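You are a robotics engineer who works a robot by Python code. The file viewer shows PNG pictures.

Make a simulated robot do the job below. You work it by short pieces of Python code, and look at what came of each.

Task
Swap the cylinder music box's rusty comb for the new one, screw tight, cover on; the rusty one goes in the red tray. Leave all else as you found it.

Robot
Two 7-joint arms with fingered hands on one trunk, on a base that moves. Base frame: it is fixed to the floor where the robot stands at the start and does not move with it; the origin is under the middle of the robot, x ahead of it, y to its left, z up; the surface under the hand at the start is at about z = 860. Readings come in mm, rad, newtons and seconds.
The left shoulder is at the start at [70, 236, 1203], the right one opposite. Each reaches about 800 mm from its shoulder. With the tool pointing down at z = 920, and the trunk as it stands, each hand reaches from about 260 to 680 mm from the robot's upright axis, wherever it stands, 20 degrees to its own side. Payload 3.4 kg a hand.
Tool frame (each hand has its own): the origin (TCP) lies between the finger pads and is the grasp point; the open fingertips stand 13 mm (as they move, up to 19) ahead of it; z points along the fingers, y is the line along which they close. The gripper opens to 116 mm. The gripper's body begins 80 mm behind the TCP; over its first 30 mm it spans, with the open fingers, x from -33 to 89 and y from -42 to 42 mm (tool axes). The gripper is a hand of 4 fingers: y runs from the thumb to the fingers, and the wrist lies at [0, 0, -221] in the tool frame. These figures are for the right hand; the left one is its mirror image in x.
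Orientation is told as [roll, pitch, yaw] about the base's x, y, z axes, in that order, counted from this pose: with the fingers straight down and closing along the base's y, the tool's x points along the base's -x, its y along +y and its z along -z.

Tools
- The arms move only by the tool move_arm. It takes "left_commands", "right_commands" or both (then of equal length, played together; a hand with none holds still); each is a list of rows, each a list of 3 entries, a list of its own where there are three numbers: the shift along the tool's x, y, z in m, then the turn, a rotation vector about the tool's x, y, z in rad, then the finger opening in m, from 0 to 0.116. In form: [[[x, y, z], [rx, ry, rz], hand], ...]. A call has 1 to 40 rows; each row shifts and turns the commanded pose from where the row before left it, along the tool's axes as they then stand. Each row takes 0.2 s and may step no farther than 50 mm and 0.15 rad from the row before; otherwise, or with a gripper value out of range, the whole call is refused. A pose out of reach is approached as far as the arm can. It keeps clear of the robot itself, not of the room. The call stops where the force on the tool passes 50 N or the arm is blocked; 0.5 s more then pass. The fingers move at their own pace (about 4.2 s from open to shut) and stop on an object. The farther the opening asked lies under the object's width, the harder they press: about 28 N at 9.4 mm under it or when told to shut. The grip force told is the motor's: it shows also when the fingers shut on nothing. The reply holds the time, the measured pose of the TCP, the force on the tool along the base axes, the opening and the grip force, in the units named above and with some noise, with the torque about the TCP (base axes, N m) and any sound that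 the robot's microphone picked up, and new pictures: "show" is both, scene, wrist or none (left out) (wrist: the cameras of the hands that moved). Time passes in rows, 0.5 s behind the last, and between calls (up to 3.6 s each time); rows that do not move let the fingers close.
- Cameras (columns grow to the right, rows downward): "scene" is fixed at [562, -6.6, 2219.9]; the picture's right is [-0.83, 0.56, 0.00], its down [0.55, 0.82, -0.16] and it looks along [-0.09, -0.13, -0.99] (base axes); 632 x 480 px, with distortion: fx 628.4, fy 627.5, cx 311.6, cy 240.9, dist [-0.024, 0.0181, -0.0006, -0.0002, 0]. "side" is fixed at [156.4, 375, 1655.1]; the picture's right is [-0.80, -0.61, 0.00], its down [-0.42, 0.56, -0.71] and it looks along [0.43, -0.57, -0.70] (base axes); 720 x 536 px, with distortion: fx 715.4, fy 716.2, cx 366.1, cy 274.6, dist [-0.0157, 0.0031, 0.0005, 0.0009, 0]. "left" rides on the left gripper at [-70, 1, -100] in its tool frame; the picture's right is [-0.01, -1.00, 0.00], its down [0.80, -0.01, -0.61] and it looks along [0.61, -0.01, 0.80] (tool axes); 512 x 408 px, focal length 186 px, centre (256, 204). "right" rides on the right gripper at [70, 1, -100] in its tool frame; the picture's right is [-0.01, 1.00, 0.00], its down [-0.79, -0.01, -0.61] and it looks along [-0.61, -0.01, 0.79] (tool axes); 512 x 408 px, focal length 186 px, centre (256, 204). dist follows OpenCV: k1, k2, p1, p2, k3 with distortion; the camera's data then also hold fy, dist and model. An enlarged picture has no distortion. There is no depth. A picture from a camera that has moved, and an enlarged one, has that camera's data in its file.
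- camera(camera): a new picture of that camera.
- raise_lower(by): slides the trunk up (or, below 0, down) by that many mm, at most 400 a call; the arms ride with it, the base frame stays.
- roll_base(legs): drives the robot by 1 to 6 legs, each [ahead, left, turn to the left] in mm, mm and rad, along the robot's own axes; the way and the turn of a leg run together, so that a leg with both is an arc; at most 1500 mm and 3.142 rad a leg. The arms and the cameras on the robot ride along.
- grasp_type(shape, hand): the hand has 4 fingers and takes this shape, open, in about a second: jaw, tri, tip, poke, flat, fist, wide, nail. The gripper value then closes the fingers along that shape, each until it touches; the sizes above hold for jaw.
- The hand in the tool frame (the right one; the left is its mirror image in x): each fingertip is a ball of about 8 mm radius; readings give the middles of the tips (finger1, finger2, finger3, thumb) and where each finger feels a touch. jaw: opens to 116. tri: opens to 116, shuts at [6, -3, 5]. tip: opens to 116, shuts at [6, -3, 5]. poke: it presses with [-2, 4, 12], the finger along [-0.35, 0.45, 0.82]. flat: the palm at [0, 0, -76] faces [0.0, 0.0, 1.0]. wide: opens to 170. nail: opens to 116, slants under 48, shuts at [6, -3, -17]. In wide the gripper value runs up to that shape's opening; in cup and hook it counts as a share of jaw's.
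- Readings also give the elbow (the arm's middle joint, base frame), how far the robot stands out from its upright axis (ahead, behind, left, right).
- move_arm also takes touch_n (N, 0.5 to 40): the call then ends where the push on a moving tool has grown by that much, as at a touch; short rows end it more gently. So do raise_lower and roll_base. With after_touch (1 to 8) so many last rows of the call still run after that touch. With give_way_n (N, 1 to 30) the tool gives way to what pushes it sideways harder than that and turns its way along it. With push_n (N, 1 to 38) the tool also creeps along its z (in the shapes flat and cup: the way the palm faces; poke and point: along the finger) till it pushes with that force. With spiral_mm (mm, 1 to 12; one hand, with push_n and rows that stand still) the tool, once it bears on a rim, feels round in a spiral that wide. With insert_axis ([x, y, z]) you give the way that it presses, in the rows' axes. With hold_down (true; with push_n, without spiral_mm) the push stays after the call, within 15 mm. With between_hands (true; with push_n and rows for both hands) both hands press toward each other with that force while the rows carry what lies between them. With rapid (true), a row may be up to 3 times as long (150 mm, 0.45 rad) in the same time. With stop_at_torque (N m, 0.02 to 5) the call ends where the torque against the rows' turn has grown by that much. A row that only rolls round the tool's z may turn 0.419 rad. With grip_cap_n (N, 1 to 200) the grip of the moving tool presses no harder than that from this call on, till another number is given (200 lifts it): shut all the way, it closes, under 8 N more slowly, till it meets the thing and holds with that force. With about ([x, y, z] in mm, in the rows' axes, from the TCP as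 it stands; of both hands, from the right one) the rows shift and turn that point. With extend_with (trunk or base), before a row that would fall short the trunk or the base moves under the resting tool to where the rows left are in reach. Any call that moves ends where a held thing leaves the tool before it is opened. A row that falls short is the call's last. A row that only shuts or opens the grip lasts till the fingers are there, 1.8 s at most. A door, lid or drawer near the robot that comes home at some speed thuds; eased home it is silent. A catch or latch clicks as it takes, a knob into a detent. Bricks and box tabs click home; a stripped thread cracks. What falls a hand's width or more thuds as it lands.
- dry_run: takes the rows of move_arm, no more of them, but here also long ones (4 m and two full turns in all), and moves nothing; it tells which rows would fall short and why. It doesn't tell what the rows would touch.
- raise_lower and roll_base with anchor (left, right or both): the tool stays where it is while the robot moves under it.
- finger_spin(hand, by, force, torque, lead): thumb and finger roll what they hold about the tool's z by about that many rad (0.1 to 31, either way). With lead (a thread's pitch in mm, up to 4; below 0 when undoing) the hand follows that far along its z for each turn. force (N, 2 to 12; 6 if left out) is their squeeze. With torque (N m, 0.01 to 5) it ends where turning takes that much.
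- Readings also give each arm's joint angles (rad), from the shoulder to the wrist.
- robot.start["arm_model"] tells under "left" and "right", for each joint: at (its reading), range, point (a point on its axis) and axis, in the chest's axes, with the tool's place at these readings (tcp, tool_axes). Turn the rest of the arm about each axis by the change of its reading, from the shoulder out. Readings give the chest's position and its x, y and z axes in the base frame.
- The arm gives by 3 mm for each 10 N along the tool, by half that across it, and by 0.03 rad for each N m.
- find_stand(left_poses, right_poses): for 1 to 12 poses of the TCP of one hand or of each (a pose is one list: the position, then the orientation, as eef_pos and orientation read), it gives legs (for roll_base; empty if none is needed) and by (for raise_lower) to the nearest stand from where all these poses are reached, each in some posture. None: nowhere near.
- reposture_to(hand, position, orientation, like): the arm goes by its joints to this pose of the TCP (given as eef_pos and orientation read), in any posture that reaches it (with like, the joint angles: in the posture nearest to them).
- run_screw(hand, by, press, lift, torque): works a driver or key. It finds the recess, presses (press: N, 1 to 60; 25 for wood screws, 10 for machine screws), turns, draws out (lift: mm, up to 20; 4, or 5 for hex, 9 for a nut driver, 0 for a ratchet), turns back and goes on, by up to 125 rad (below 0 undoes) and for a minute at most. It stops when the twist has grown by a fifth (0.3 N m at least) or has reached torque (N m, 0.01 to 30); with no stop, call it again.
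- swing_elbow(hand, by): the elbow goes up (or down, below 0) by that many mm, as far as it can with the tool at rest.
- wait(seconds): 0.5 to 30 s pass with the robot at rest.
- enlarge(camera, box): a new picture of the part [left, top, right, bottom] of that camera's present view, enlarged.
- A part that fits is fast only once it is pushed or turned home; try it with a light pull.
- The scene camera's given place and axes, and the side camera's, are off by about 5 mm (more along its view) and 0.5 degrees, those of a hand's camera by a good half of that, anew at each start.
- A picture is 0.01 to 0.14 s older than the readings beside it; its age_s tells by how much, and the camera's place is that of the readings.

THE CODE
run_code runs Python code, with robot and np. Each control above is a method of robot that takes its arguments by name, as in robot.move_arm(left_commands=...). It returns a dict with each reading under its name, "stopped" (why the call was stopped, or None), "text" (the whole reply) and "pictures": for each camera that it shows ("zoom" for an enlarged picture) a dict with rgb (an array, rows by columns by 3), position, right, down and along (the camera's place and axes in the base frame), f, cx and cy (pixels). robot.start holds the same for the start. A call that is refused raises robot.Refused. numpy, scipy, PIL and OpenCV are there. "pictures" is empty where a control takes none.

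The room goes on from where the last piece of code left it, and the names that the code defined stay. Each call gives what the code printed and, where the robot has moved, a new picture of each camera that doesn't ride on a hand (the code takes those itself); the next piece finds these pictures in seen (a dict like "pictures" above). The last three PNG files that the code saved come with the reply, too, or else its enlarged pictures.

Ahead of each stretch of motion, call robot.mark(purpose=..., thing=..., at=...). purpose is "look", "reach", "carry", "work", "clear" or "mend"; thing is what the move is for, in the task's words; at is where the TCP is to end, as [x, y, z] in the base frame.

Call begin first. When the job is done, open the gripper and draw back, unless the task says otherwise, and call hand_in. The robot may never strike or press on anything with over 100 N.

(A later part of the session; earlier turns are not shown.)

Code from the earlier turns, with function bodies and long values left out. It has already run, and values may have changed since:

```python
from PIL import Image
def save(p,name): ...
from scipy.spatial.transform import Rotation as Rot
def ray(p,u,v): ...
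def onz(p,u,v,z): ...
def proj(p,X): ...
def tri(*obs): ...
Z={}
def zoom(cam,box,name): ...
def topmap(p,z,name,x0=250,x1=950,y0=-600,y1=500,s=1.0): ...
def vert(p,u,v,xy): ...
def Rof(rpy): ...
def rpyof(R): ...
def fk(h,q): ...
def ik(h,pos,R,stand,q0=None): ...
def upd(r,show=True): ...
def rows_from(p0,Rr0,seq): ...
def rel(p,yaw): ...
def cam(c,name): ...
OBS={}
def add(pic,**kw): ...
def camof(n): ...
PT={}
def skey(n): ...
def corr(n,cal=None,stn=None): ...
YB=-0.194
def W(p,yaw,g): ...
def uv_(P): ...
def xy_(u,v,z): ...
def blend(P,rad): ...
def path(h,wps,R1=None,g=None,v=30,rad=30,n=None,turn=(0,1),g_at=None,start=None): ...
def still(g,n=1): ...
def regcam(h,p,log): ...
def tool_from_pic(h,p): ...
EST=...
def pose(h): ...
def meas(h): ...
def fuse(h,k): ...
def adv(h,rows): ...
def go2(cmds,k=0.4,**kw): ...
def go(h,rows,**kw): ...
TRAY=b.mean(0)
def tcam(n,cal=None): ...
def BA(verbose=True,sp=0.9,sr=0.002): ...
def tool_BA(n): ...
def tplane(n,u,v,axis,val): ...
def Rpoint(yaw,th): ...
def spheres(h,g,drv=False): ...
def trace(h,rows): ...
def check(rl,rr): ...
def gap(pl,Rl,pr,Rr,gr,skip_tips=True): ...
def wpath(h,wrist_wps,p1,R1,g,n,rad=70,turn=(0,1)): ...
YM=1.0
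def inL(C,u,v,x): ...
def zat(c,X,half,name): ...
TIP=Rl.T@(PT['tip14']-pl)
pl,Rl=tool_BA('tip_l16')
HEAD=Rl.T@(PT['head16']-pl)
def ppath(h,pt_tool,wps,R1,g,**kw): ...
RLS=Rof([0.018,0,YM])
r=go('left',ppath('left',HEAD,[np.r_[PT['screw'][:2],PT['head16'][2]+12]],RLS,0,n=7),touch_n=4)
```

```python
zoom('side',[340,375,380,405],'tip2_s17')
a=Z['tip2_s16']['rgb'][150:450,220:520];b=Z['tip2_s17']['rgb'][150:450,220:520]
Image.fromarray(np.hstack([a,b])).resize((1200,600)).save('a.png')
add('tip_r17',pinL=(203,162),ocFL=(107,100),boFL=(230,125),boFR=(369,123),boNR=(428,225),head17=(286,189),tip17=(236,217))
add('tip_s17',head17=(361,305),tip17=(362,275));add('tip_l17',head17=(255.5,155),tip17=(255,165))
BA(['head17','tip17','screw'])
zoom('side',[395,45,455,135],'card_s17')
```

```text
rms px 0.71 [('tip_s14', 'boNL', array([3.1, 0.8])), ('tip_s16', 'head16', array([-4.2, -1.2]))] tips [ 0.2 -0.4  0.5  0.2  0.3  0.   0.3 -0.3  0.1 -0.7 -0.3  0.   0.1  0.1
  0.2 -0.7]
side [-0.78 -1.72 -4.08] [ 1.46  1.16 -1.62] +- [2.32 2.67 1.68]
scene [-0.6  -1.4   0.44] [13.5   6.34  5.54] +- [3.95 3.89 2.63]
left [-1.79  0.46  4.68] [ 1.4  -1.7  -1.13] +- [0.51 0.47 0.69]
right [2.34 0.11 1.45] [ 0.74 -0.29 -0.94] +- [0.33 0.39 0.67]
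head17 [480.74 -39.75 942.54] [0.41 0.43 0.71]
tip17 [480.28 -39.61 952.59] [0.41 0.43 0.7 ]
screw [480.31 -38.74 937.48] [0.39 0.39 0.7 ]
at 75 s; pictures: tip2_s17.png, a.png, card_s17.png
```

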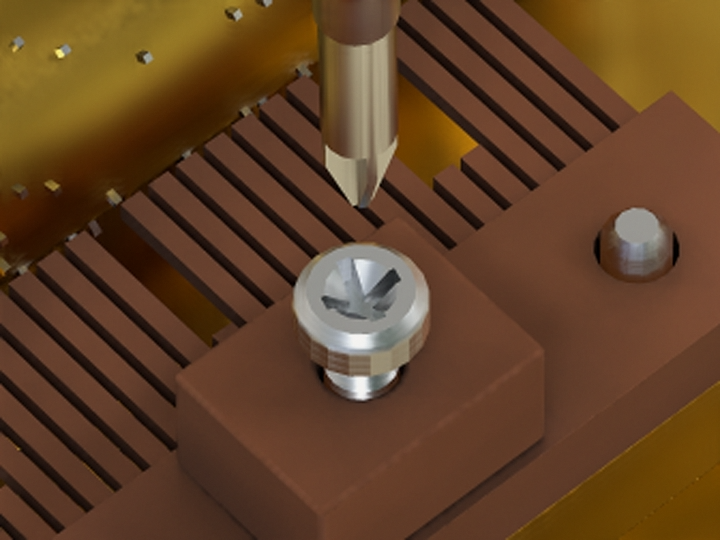

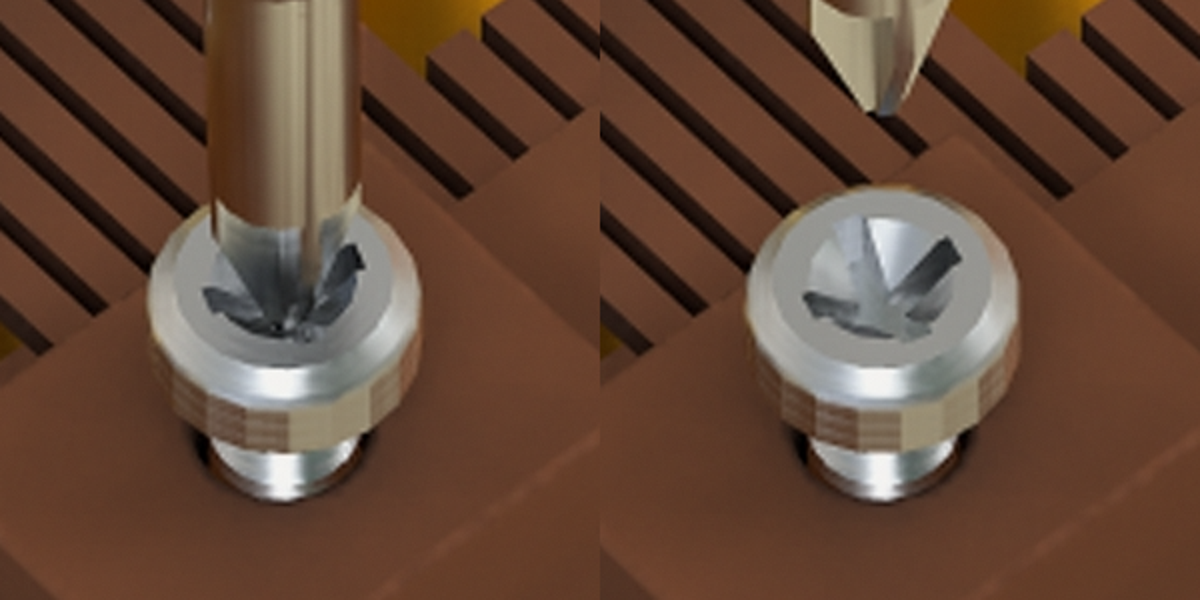

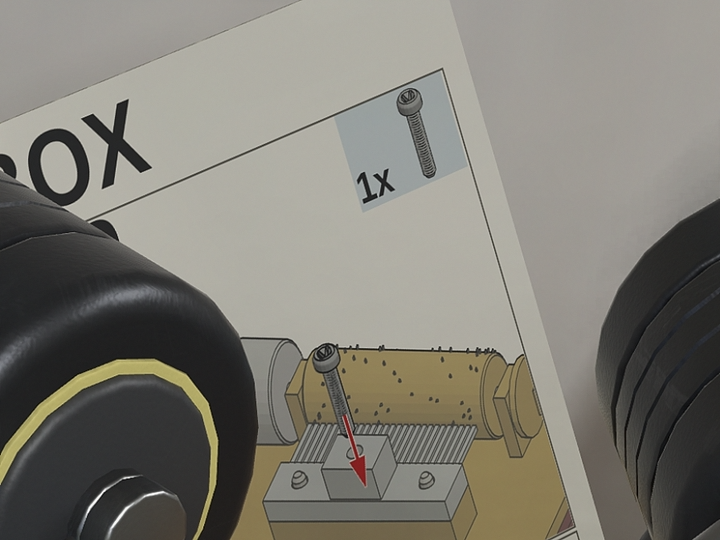

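```python
del OBS[('tip_s16','head16')]
pl,Rl=tool_BA('tip_l17'); EST['left']=(pl,Rl); TIP=Rl.T@(PT['tip17']-pl); print(TIP)
tgt=pl+PT['head17']-PT['tip17']+[0,0,5]
robot.mark(purpose="work",thing="comb screw",at=list(map(float,tgt+[0,0,11])))
r=go('left',path('left',[tgt],g=0,n=2))
r=upd(robot.run_screw(hand='left',by=-6,press=6,lift=20)); fuse('left',1.0)
zoom('left',[220,100,300,164],'tip_l18');zoom('side',[300,340,420,430],'tip_s18');zat('right',PT['screw']+[0,0,15],42,'tip_r18')
```

```text
[ -1.5   -2.03 155.54]
t 75.4 stopped: None [] {"left joints allow a turn about the tool's z of": [4.189, -2.443], 'left_touch': [[-18.9, 21.3, 4.2], [17.3, 19.4, 5.0], [14.6, -22.9, 3.9], [-19.0, -20.8, 4.0]]}
  left [482.1, -40.4, 1102.5] [0.023, 0.004, 0.999] F [0.1, -1.2, -3.2] T [0.01, 0.02, 0.03] w 37.7 g 28.4
  right [438.8, -229.2, 1030.2] [-0.001, -0.001, 2.948] F [0.9, -0.2, -0.6] T [0.02, -0.02, 0.01] w 41.6 g 0.0
  est left [ 481.75  -41.14 1102.82] [ 23.3   3.7 999.1] resid [ 0.27  0.73 -0.67] [-0.8 -1.1 -0.2]
  tips [[-18.6, 26.5, 4.5], [19.2, 23.5, 4.6], [18.9, -24.9, 3.9], [-18.5, -24.9, 2.9]]
t 156.5 stopped: nothing hangs on the bit [] {'turned': 0.0, 'right_mean force': [-0.1, 0.09, -0.05], 'left_mean force': [0.13, 0.26, -3.25], 'left_touch': [[-18.9, 21.3, 4.1], [17.5, 19.3, 3.6], [15.4, -22.4, 3.9], [-19.0, -21.3, 4.4]]}
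  left [484.0, -39.8, 1133.9] [0.029, -0.001, 2.171] F [-0.1, -0.3, -2.6] T [-0.03, -0.02, 0.0] w 37.8 g 27.4
  right [438.8, -229.1, 1030.2] [-0.001, -0.001, 2.948] F [0.1, 0.3, -0.4] T [0.02, -0.01, 0.0] w 41.6 g 0.0
  est left [ 484.5   -39.85 1133.15] [  29.1   -0.5 2171.5] resid [ 2.75  1.29 30.33] [   4.4    6.2 1172.3]
at 157 s; pictures: scene, side, tip_l18.png, tip_s18.png, tip_r18.png
```

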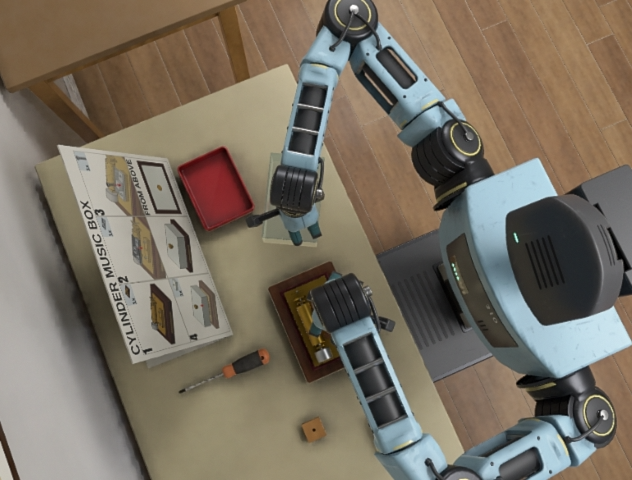

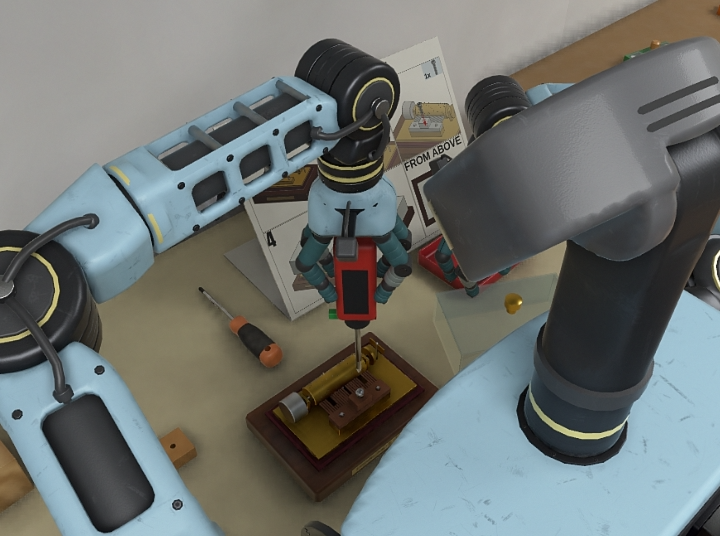

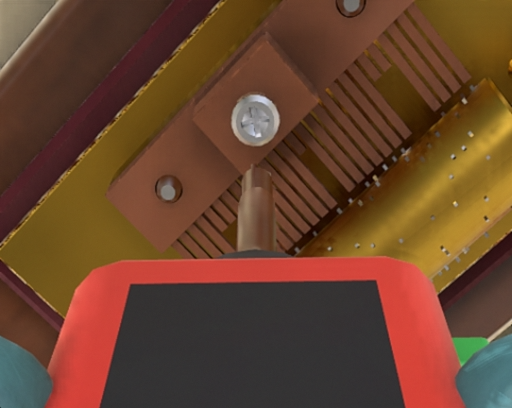

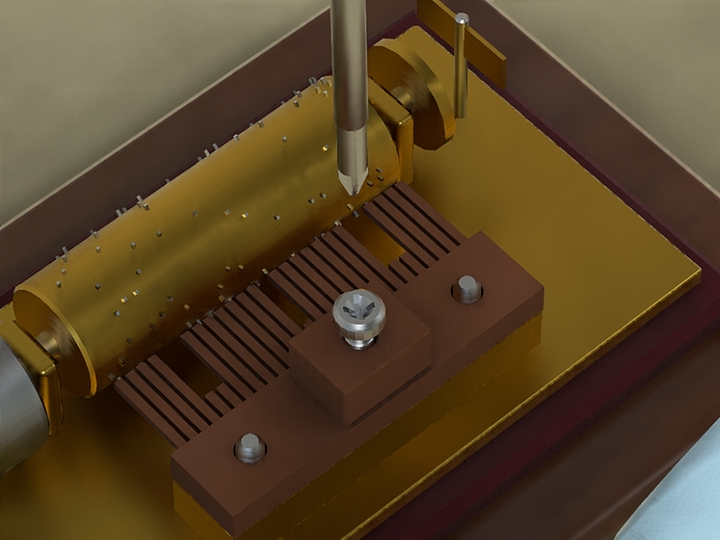

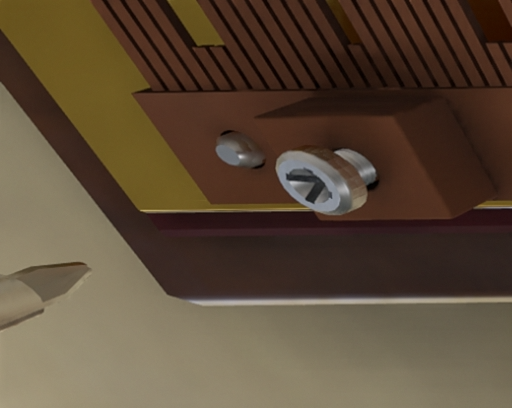

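```python
zoom('side',[340,375,380,405],'tip2_s18')
a=Z['tip2_s17']['rgb'][150:450,220:520];b=Z['tip2_s18']['rgb'][150:450,220:520]
Image.fromarray(np.hstack([a,b])).resize((1200,600)).save('a.png')
zat('right',PT['screw']+[0,0,6],26,'tip2_r18');zoom('left',[240,102,280,134],'tip2_l18')
```

```text
at 157 s; pictures: a.png, tip2_r18.png, tip2_l18.png
```

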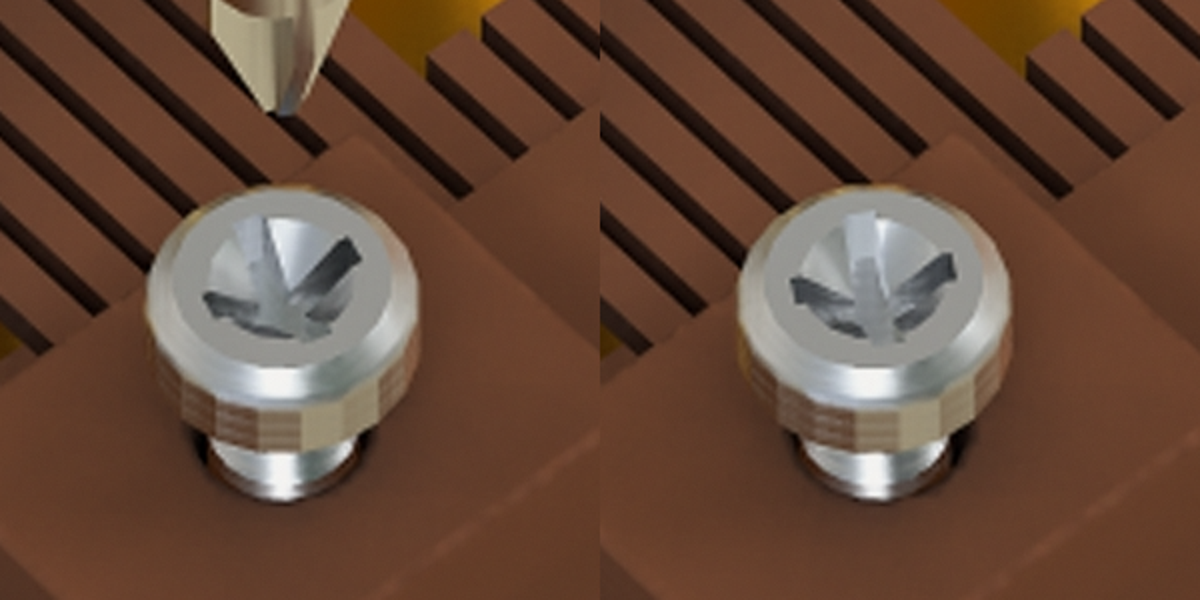

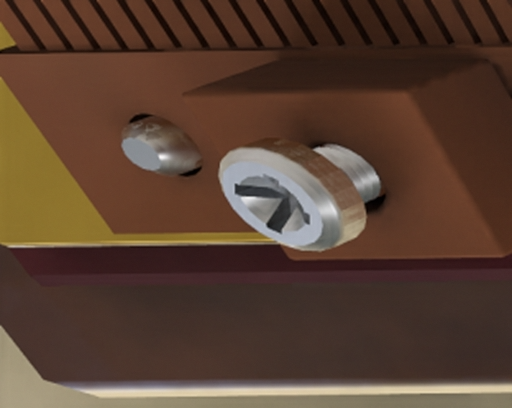

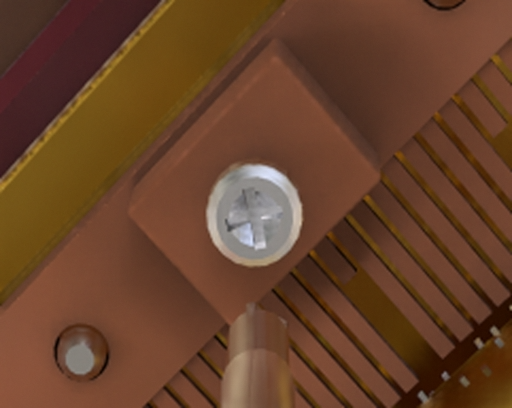

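```python
YQ=YB+1.5*np.pi; RQ=Rof([0,0,YQ])
BO=np.mean([PT[k] for k in ['boFL','boFR','boNR','boNL']],0); print(uv_(BO))
LPARK=xy_(680,230,1135)
hov=np.r_[BO[:2],955]-RQ@np.array([19,0,4])
rl=path('left',[LPARK],Rof([0.018,0,YM]),g=0,n=18)+still(0,8)
rr=still(30,2)+path('right',[np.r_[hov[:2],1020],hov],RQ,g=30,n=24,rad=40,turn=(0,0.9))
check(rl,rr); print(robot.dry_run(left_commands=rl,right_commands=rr)['text']); print(max(np.linalg.norm(r[1]) for r in rr),max(np.linalg.norm(r[1]) for r in rl))
seq=[W(hov,YQ,30),W(hov+[0,0,30],YQ,30),W([520,-420,990],3.8,30),W([520,-420,885],3.8,30),W([520,-420,990],3.8,30),W(xy_(520,0,1000),YQ,30),W(xy_(465,302,990),YQ,30),W(xy_(465,302,888),YQ,30)]
print(robot.dry_run(right_commands=rows_from(*pose('right'),seq),left_commands=rows_from(*pose('left'),[W(LPARK,1.0,0)]*len(seq)))['text'])
```

```text
[478.53  54.51 932.97]
L [ 485.   56. 1133.] R [ 475. -140. 1030.] gap 89.0 wristR 274.0 lowR 1016.0
L [ 492.   62. 1133.] R [ 475. -140. 1030.] gap 94.0 wristR 274.0 lowR 1016.0
L [ 503.   72. 1133.] R [ 475. -138. 1030.] gap 102.0 wristR 274.0 lowR 1016.0
L [ 516.   84. 1133.] R [ 475. -133. 1029.] gap 111.0 wristR 273.0 lowR 1015.0
L [ 529.   95. 1134.] R [ 475. -125. 1029.] gap 117.0 wristR 273.0 lowR 1015.0
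L [ 542.  107. 1134.] R [ 475. -114. 1028.] gap 123.0 wristR 273.0 lowR 1014.0
L [ 555.  119. 1134.] R [ 475. -104. 1028.] gap 129.0 wristR 273.0 lowR 1014.0
L [ 568.  130. 1134.] R [ 476.  -93. 1027.] gap 132.0 wristR 273.0 lowR 1013.0
L [ 582.  142. 1134.] R [ 476.  -83. 1027.] gap 136.0 wristR 274.0 lowR 1013.0
L [ 595.  154. 1134.] R [ 476.  -72. 1026.] gap 140.0 wristR 275.0 lowR 1012.0
L [ 608.  166. 1134.] R [ 476.  -62. 1025.] gap 141.0 wristR 277.0 lowR 1011.0
L [ 621.  177. 1134.] R [ 477.  -51. 1025.] gap 143.0 wristR 279.0 lowR 1011.0
L [ 634.  189. 1135.] R [ 477.  -41. 1024.] gap 147.0 wristR 281.0 lowR 1010.0
L [ 647.  201. 1135.] R [ 477.  -30. 1024.] gap 153.0 wristR 284.0 lowR 1010.0
L [ 660.  212. 1135.] R [ 477.  -20. 1023.] gap 161.0 wristR 287.0 lowR 1009.0
L [ 671.  222. 1135.] R [ 478.  -10. 1022.] gap 168.0 wristR 291.0 lowR 1008.0
L [ 678.  228. 1135.] R [ 478.    1. 1020.] gap 170.0 wristR 294.0 lowR 1006.0
L [ 680.  230. 1135.] R [ 478.   11. 1016.] gap 169.0 wristR 298.0 lowR 1002.0
L [ 680.  230. 1135.] R [ 478.   20. 1011.] gap 166.0 wristR 301.0 lowR 997.0
L [ 680.  230. 1135.] R [ 478.   27. 1004.] gap 165.0 wristR 304.0 lowR 990.0
L [ 680.  230. 1135.] R [478.  33. 995.] gap 163.0 wristR 306.0 lowR 981.0
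L [ 680.  230. 1135.] R [479.  35. 985.] gap 163.0 wristR 307.0 lowR 971.0
L [ 680.  230. 1135.] R [479.  36. 975.] gap 164.0 wristR 307.0 lowR 961.0
L [ 680.  230. 1135.] R [479.  36. 966.] gap 166.0 wristR 307.0 lowR 952.0
L [ 680.  230. 1135.] R [479.  36. 961.] gap 168.0 wristR 308.0 lowR 947.0
L [ 680.  230. 1135.] R [479.  36. 959.] gap 168.0 wristR 308.0 lowR 945.0
every row is in reach
left fingertips at the last pose, as now bent (base frame): [[699.0, 126.0, 1131.0], [681.0, 92.0, 1131.0], [722.0, 66.0, 1131.0], [742.0, 98.0, 1132.0]]
right fingertips at the last pose, as now bent (base frame): [[509.0, -44.0, 956.0], [502.0, -81.0, 956.0], [445.0, -70.0, 956.0], [452.0, -33.0, 955.0]]
0.12431093834690916 0.11645766442573481
every row is in reach
left fingertips at the last pose, as now bent (base frame): [[700.0, 126.0, 1131.0], [681.0, 92.0, 1131.0], [722.0, 66.0, 1131.0], [743.0, 98.0, 1132.0]]
right fingertips at the last pose, as now bent (base frame): [[548.0, 220.0, 885.0], [540.0, 183.0, 885.0], [483.0, 194.0, 885.0], [491.0, 231.0, 884.0]]
at 157 s; pictures: scene, side
```

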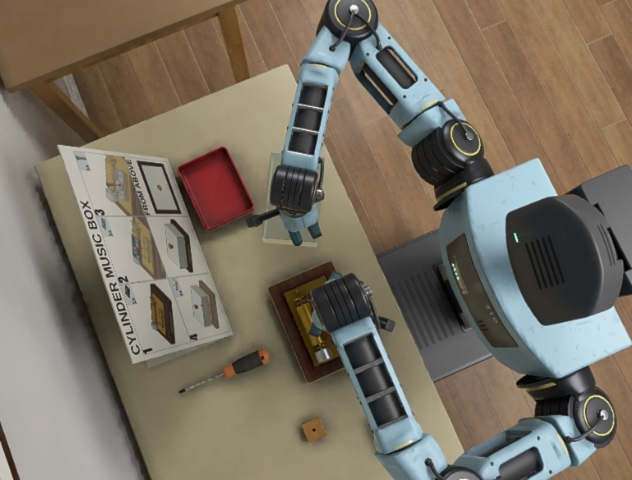

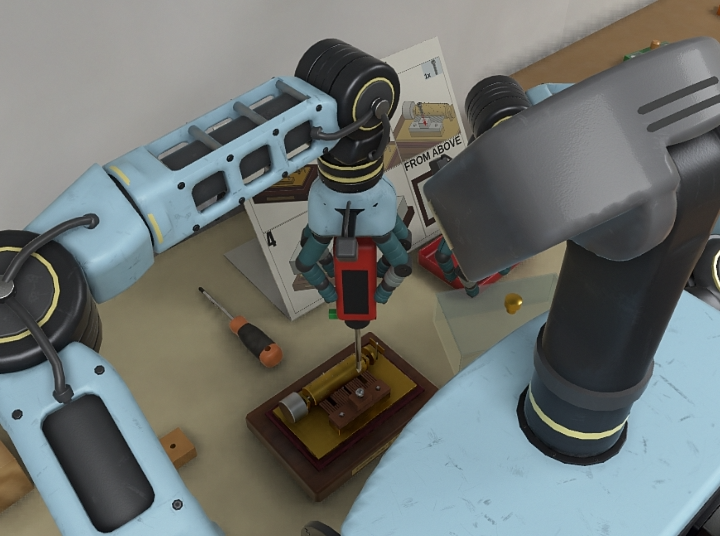

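```python
rl=path('left',[LPARK],g=0,n=14)+still(0,10)
rr=still(28,2)+path('right',[np.r_[hov[:2],1015],hov],RQ,g=28,n=22,rad=40,turn=(0,0.9))
robot.mark(purpose="reach",thing="rusty comb",at=list(map(float,hov-[0,0,25])))
r=go2({'left':rl,'right':rr},k=0.7); print(r['right_joint angles'])
zoom('right',[176,90,336,218],'oc_r19');zoom('side',[300,340,420,430],'oc_s19');zat('left',PT['screw'],42,'oc_l19')
```

```text
t 162.6 stopped: None [] {"left joints allow a turn about the tool's z of": [4.538, -1.396], 'left_touch': [[-19.3, 20.8, 3.3], [17.8, 20.0, 4.3], [14.3, -22.0, 4.0], [-18.7, -20.8, 5.1]], "right joints allow a turn about the tool's z of": [5.061, -1.222]}
  left [711.6, 95.0, 1135.0] [0.029, -0.001, 2.171] F [0.0, 0.3, -2.6] T [-0.03, -0.01, 0.01] w 37.5 g 28.2
  right [476.9, -57.2, 959.8] [0.002, 0.008, -1.77] F [-0.2, -0.1, 0.6] T [-0.02, 0.0, 0.02] w 27.4 g 0.1
  est left [ 712.12   94.66 1135.08] [  29.2    0.1 2171. ] resid [0.76 0.09 0.12] [-0.8 -0.4 -0.7]
  tips [[-18.6, 26.5, 4.5], [19.2, 23.5, 4.6], [18.9, -24.9, 3.9], [-18.5, -24.9, 2.9]]
  est right [476.19 -57.1  959.06] [    0.8     5.  -1768.1] resid [-0.31  0.45  0.08] [ 6.7 -2.5 -4.7]
  tips [[18.9, 21.0, 4.4], [-19.3, 21.4, 5.3], [-19.0, -22.5, 5.2], [19.2, -21.3, 3.4]]
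[1.799, 0.684, -1.859, 2.238, -1.522, 1.346, -1.614]
at 163 s; pictures: scene, side, oc_r19.png, oc_s19.png, oc_l19.png
```

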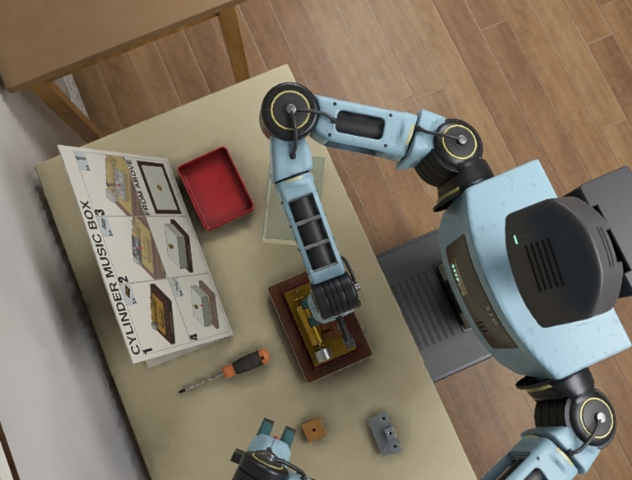

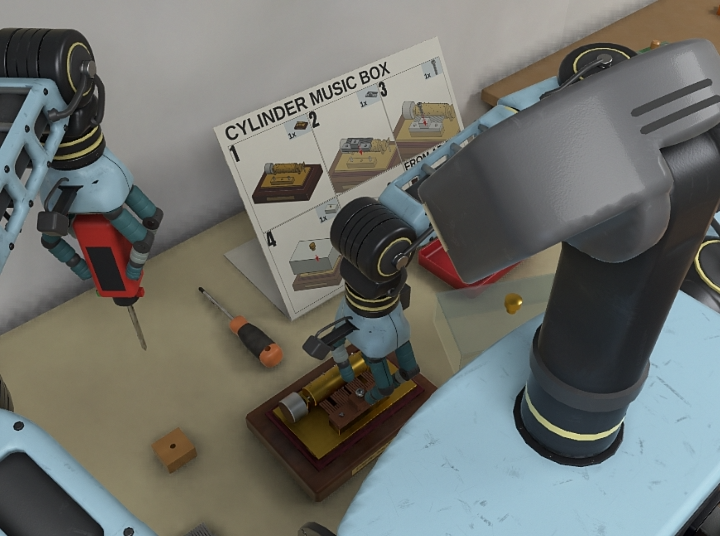

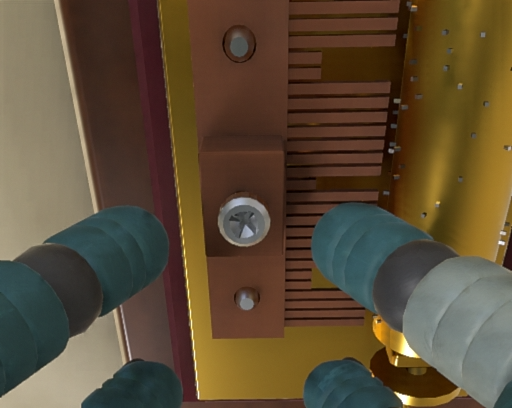

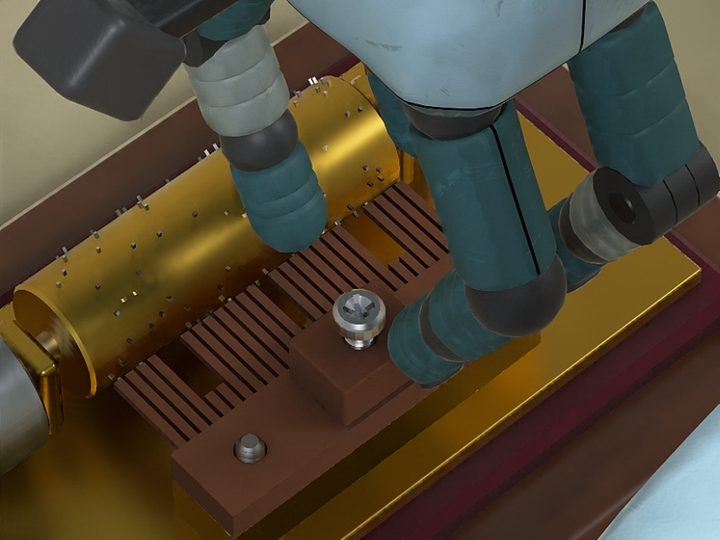

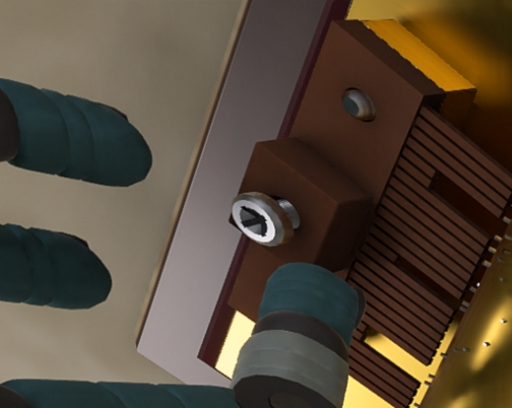

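```python
add('oc_r19',pinL=(238,47),pinR=(246.5,305),boNL=(199,152),boFL=(285,151),boFR=(283,256),boNR=(206,256),ocNR=(213,338),head19=(244,222))
add('oc_s19',head19=(359,305));add('oc_l19',head19=(253,219),pinL=(349,104),ocFL=(422,94),ocNL=(333,21),boFL=(338,203),boNL=(257,142))
BA(['head19','pinL','pinR'])
BO=np.mean([PT[k] for k in ['boFL','boFR','boNR','boNL']],0)
pr,Rr=tool_BA('oc_r19'); print(pr,rpyof(Rr),Rr.T@(BO-pr)); EST['right']=(pr,Rr)
tgt=np.r_[BO[:2],930.0]-RQ@np.array([19,0,3.3]); print(tgt)
r=go('right',path('right',[tgt],RQ,g=25,n=6),touch_n=3)
zoom('right',[176,90,336,218],'oc_r20');zoom('side',[300,340,420,430],'oc_s20');zat('left',PT['screw'],42,'oc_l20')
```

```text
rms px 0.69 [('tip_s14', 'boNL', array([3.3, 0.3]))] tips [ 0.4 -0.2  0.6  0.2  0.2  0.   0.1 -0.2 -0.1 -0.6 -0.4  0.1  0.   0.2
  0.1 -0.6]
side [-0.99 -1.13 -4.81] [ 2.11  1.47 -1.11] +- [2.31 2.64 1.64]
scene [-0.75 -1.49 -0.41] [13.49  6.52  6.02] +- [3.95 3.9  2.59]
left [-1.61  0.55  4.33] [ 2.02 -3.14 -0.98] +- [0.49 0.46 0.66]
right [2.43 0.06 1.34] [ 0.75 -0.31 -0.55] +- [0.32 0.38 0.64]
head19 [480.63 -38.55 942.79] [0.39 0.43 0.76]
pinL [485.79  -9.19 924.45] [0.35 0.35 0.65]
pinR [474.32 -68.28 924.29] [0.36 0.34 0.65]
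[476.49 -56.34 957.99] [ 0.    0.01 -1.77] [17.76  0.05 25.2 ]
[476.42 -57.41 933.3 ]
t 164.5 stopped: None [] {'left_touch': [[-18.4, 20.8, 4.9], [16.9, 19.8, 3.9], [14.8, -22.4, 3.8], [-18.7, -20.2, 3.5]], "right joints allow a turn about the tool's z of": [4.538, -1.396]}
  left [711.5, 94.9, 1135.0] [0.029, -0.001, 2.171] F [-0.3, 0.6, -3.2] T [0.02, -0.01, 0.0] w 37.5 g 27.9
  right [476.3, -57.6, 934.4] [-0.002, -0.002, -1.763] F [0.3, 0.2, -0.5] T [0.02, 0.0, 0.0] w 26.6 g 0.2
  est right [476.09 -57.48 933.88] [   -1.2    -0.7 -1764. ] resid [-0.84 -0.18  1.45] [-1.   3.3  2.1]
  tips [[18.8, 20.1, 3.4], [-19.2, 19.8, 4.1], [-19.2, -21.2, 5.2], [18.3, -20.2, 3.8]]
at 164 s; pictures: scene, side, oc_r20.png, oc_s20.png, oc_l20.png
```

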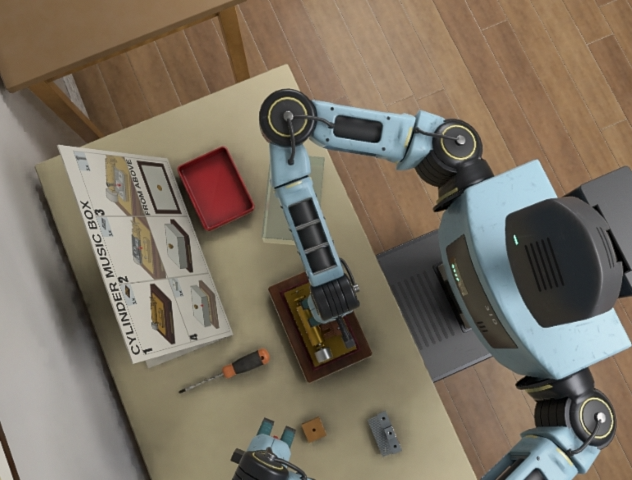

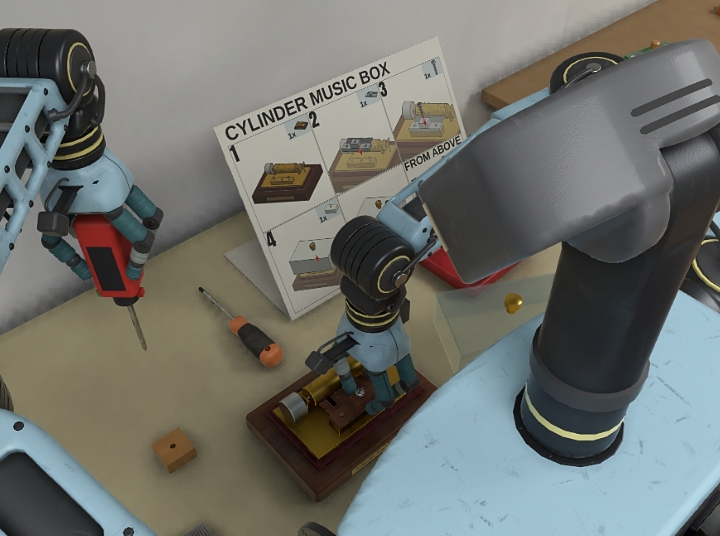

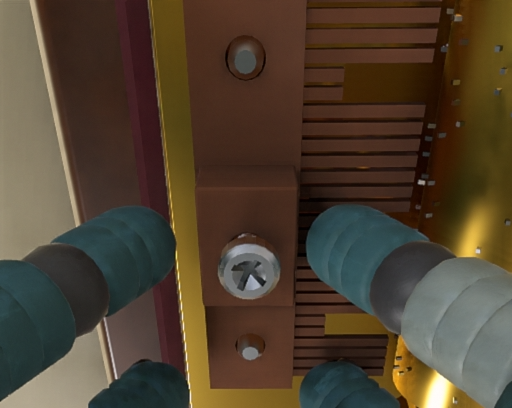

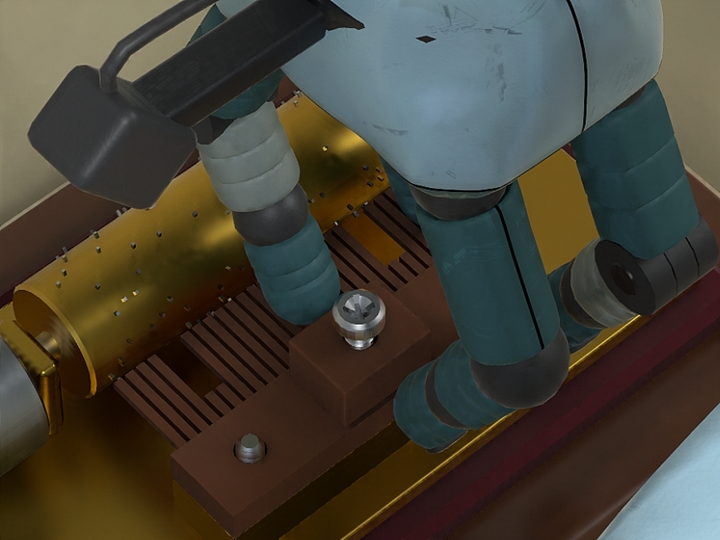

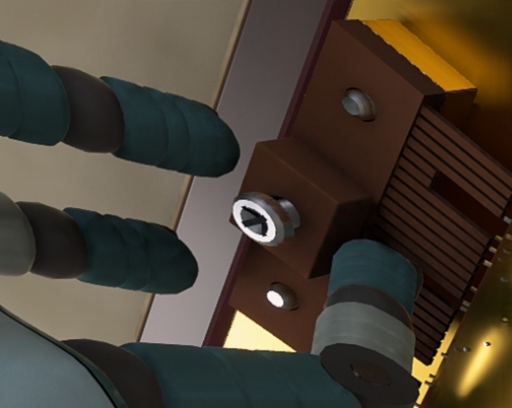

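```python
add('oc_r20',pinL=(245,64),pinR=(250,353),boNL=(196,188),boFL=(297,187),boFR=(294,306),boNR=(204,306),ocNR=(211,388),head19=(248.5,275));add('oc_l20',pinR=(275,298))
BA([]);pr,Rr=tool_BA('oc_r20'); b=Rr.T@(BO-pr); print(pr,rpyof(Rr),b); EST['right']=(pr,Rr)
d=np.array([b[0]-18.8,b[1]+0.3,b[2]+0.5])/1000; print(d)
r=go('right',[[list(map(float,d/2)),[0,0,0],0.0]]*2+still(0,2),grip_cap_n=14)
zoom('right',[176,90,336,218],'oc_r21');zoom('side',[300,340,420,430],'oc_s21');zat('left',PT['screw'],42,'oc_l21')
```

```text
rms px 0.68 [('tip_s14', 'boNL', array([3.2, 0.4]))] tips [ 0.4 -0.2  0.7  0.2  0.1 -0.  -0.1 -0.2 -0.1 -0.6 -0.5  0.1  0.   0.3
  0.1 -0.5]
side [-1.13 -1.11 -5.02] [ 2.23  1.61 -0.96] +- [2.3  2.63 1.62]
scene [-0.87 -1.57 -0.7 ] [13.44  6.61  6.25] +- [3.95 3.9  2.57]
left [-1.5   0.61  4.13] [ 2.38 -3.87 -0.8 ] +- [0.49 0.46 0.64]
right [2.46 0.02 1.3 ] [ 0.77 -0.4  -0.44] +- [0.32 0.38 0.62]
[475.15 -57.2  934.44] [-0.   -0.   -1.76] [19.03  1.35  1.51]
[0. 0. 0.]
t 165.8 stopped: None [] {'left_mean force': [-0.26, 0.01, -3.38], 'right_mean force': [-0.63, -0.09, 2.12], 'right_touch': [None, [-18.2, 10.3, 14.3], [-14.1, -9.8, 13.7], [18.6, -9.7, 3.9]], "right joints allow a turn about the tool's z of": [4.538, -1.396], 'left_touch': [[-19.2, 21.2, 3.7], [17.5, 20.5, 4.6], [15.3, -22.4, 4.0], [-18.6, -20.9, 3.7]]}
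  left [710.7, 95.5, 1135.7] [0.029, 0.001, 2.171] F [0.5, 0.2, -2.8] T [0.02, -0.01, 0.02] w 37.5 g 27.9
  right [477.6, -56.8, 935.1] [-0.002, -0.004, -1.763] F [0.5, 0.2, 4.0] T [-0.07, -0.04, 0.04] w 14.1 g 2.7
  est right [477.17 -57.32 933.34] [   -3.     -2.  -1762.3] resid [ 0.92 -0.09  2.29] [-3.3 -1.6 -0. ]
  tips [[19.0, 17.2, 4.1], [-18.5, 9.0, 5.0], [-19.2, -9.6, 5.5], [19.1, -16.9, 4.2]]
at 166 s; pictures: scene, side, oc_r21.png, oc_s21.png, oc_l21.png
```

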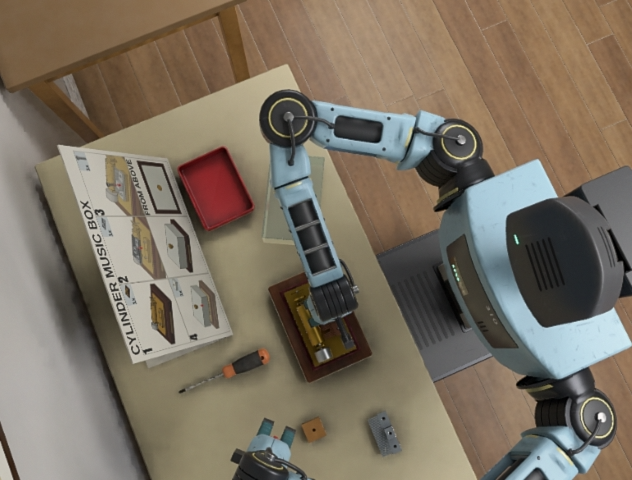

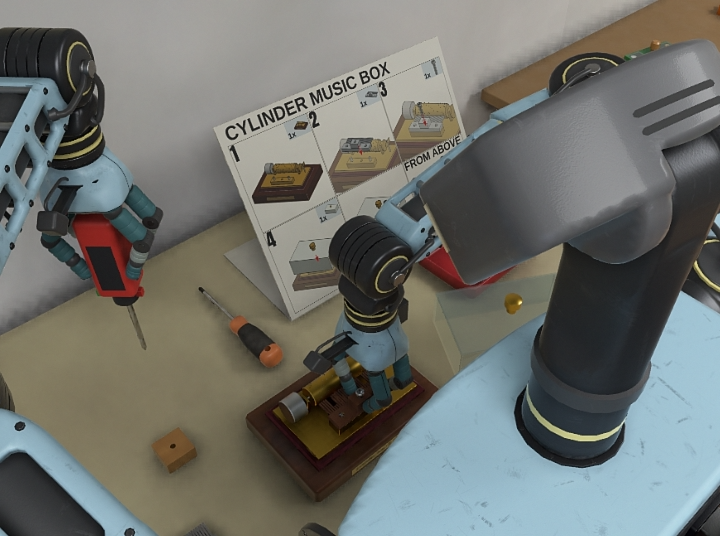

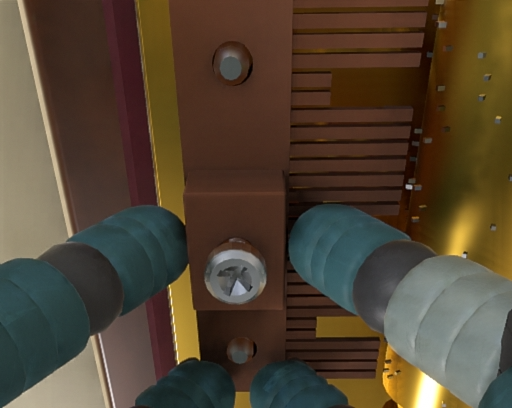

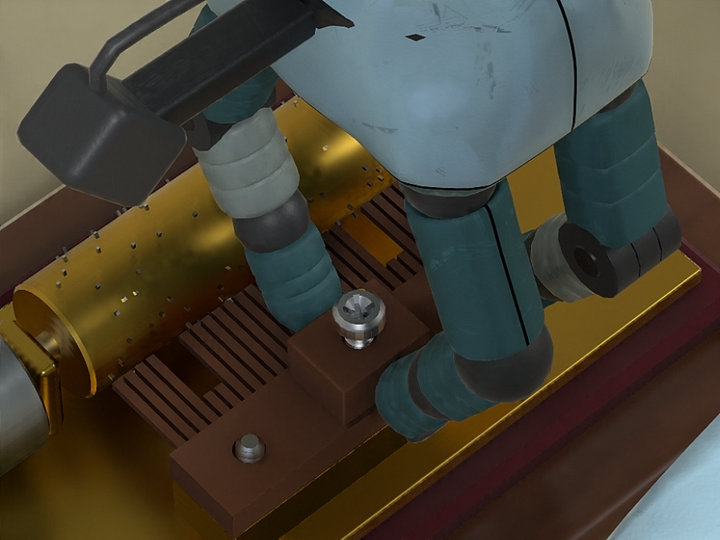

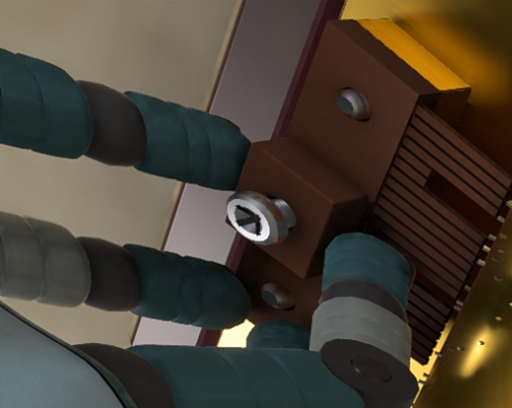

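```python
r=go('right',still(0,5))
zoom('right',[176,110,336,238],'oc_r22');zoom('side',[300,340,420,430],'oc_s22')
```

```text
t 167.0 stopped: None [] {'left_mean force': [-0.05, 0.17, -3.12], 'right_mean force': [0.08, 0.13, 3.7], 'right_touch': [[19.1, 9.6, 2.8], [-18.5, 10.1, 14.4], [-19.0, -9.5, 13.4], [18.9, -9.0, 2.9]], "right joints allow a turn about the tool's z of": [4.538, -1.396], 'left_touch': [[-18.9, 21.2, 4.4], [17.2, 20.1, 4.7], [15.1, -21.9, 4.3], [-18.5, -20.5, 4.2]]}
  left [710.9, 95.6, 1135.6] [0.029, -0.001, 2.171] F [0.0, -0.2, -3.4] T [-0.02, 0.01, 0.01] w 37.5 g 28.2
  right [477.3, -56.8, 935.0] [-0.004, -0.004, -1.761] F [0.3, 1.1, 3.5] T [-0.09, 0.05, 0.02] w 13.2 g 14.0
  est right [477.17 -57.29 933.7 ] [   -3.1    -2.8 -1762.1] resid [0.01 0.08 0.9 ] [-2.   0.6  0.5]
  tips [[19.6, 13.9, 3.0], [-18.5, 9.0, 5.0], [-19.0, -8.9, 5.4], [18.6, -14.3, 3.0]]
at 167 s; pictures: scene, side, oc_r22.png, oc_s22.png
```

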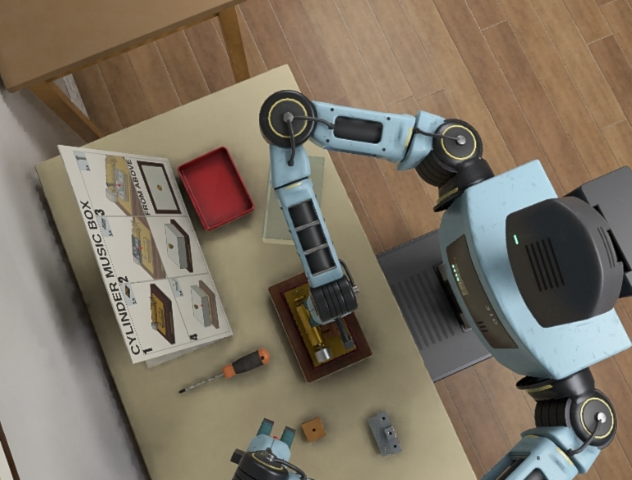

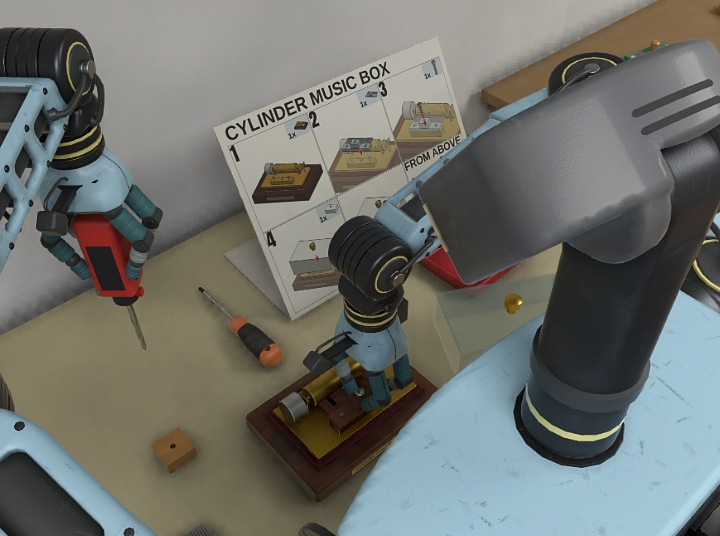

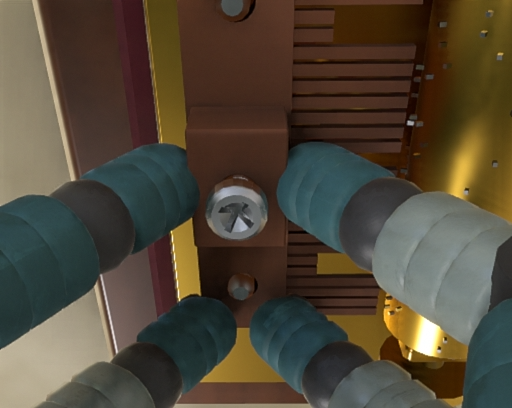

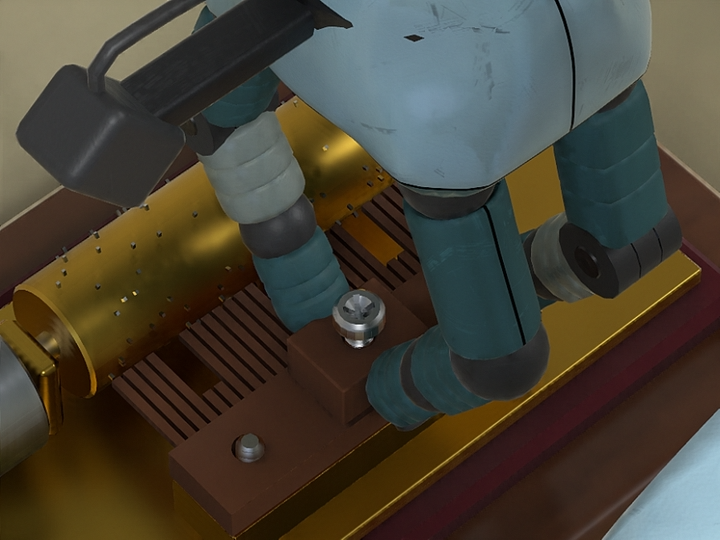

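```python
pr,Rr=pose('right'); OC_GRIP=(pr,Rr)
robot.mark(purpose="carry",thing="rusty comb",at=[float(TRAY[0]),float(TRAY[1]),885.])
r=go('right',path('right',[pr+[0,0,20]],g=0,n=9),touch_n=10)
zoom('right',[176,70,336,238],'oc_r23');zoom('side',[300,330,420,420],'oc_s23');zat('left',PT['screw']+[0,0,10],42,'oc_l23')
```

```text
t 169.2 stopped: None [] {'right_touch': [[19.0, 9.1, 3.4], [-18.7, 9.1, 14.3], [-18.9, -10.8, 14.2], [19.4, -9.5, 3.9]], 'left_touch': [[-19.3, 21.1, 3.9], [16.7, 19.8, 4.2], [14.9, -22.1, 4.6], [-18.5, -20.7, 4.4]], "right joints allow a turn about the tool's z of": [4.712, -1.222]}
  left [711.1, 95.3, 1135.6] [0.029, -0.001, 2.171] F [0.2, -0.1, -2.2] T [-0.01, -0.01, -0.01] w 37.5 g 28.0
  right [478.7, -58.5, 952.9] [-0.004, -0.002, -1.762] F [-0.1, -0.7, -1.6] T [-0.01, -0.04, 0.03] w 12.6 g 14.3
  est right [477.52 -57.94 953.32] [   -3.     -2.6 -1762.1] resid [ 0.88 -1.64 -0.96] [ 0.4 -0.4  0.1]
  tips [[19.6, 13.9, 3.0], [-18.5, 9.0, 5.0], [-19.0, -8.9, 5.4], [18.6, -14.7, 3.3]]
at 169 s; pictures: scene, side, oc_r23.png, oc_s23.png, oc_l23.png
```

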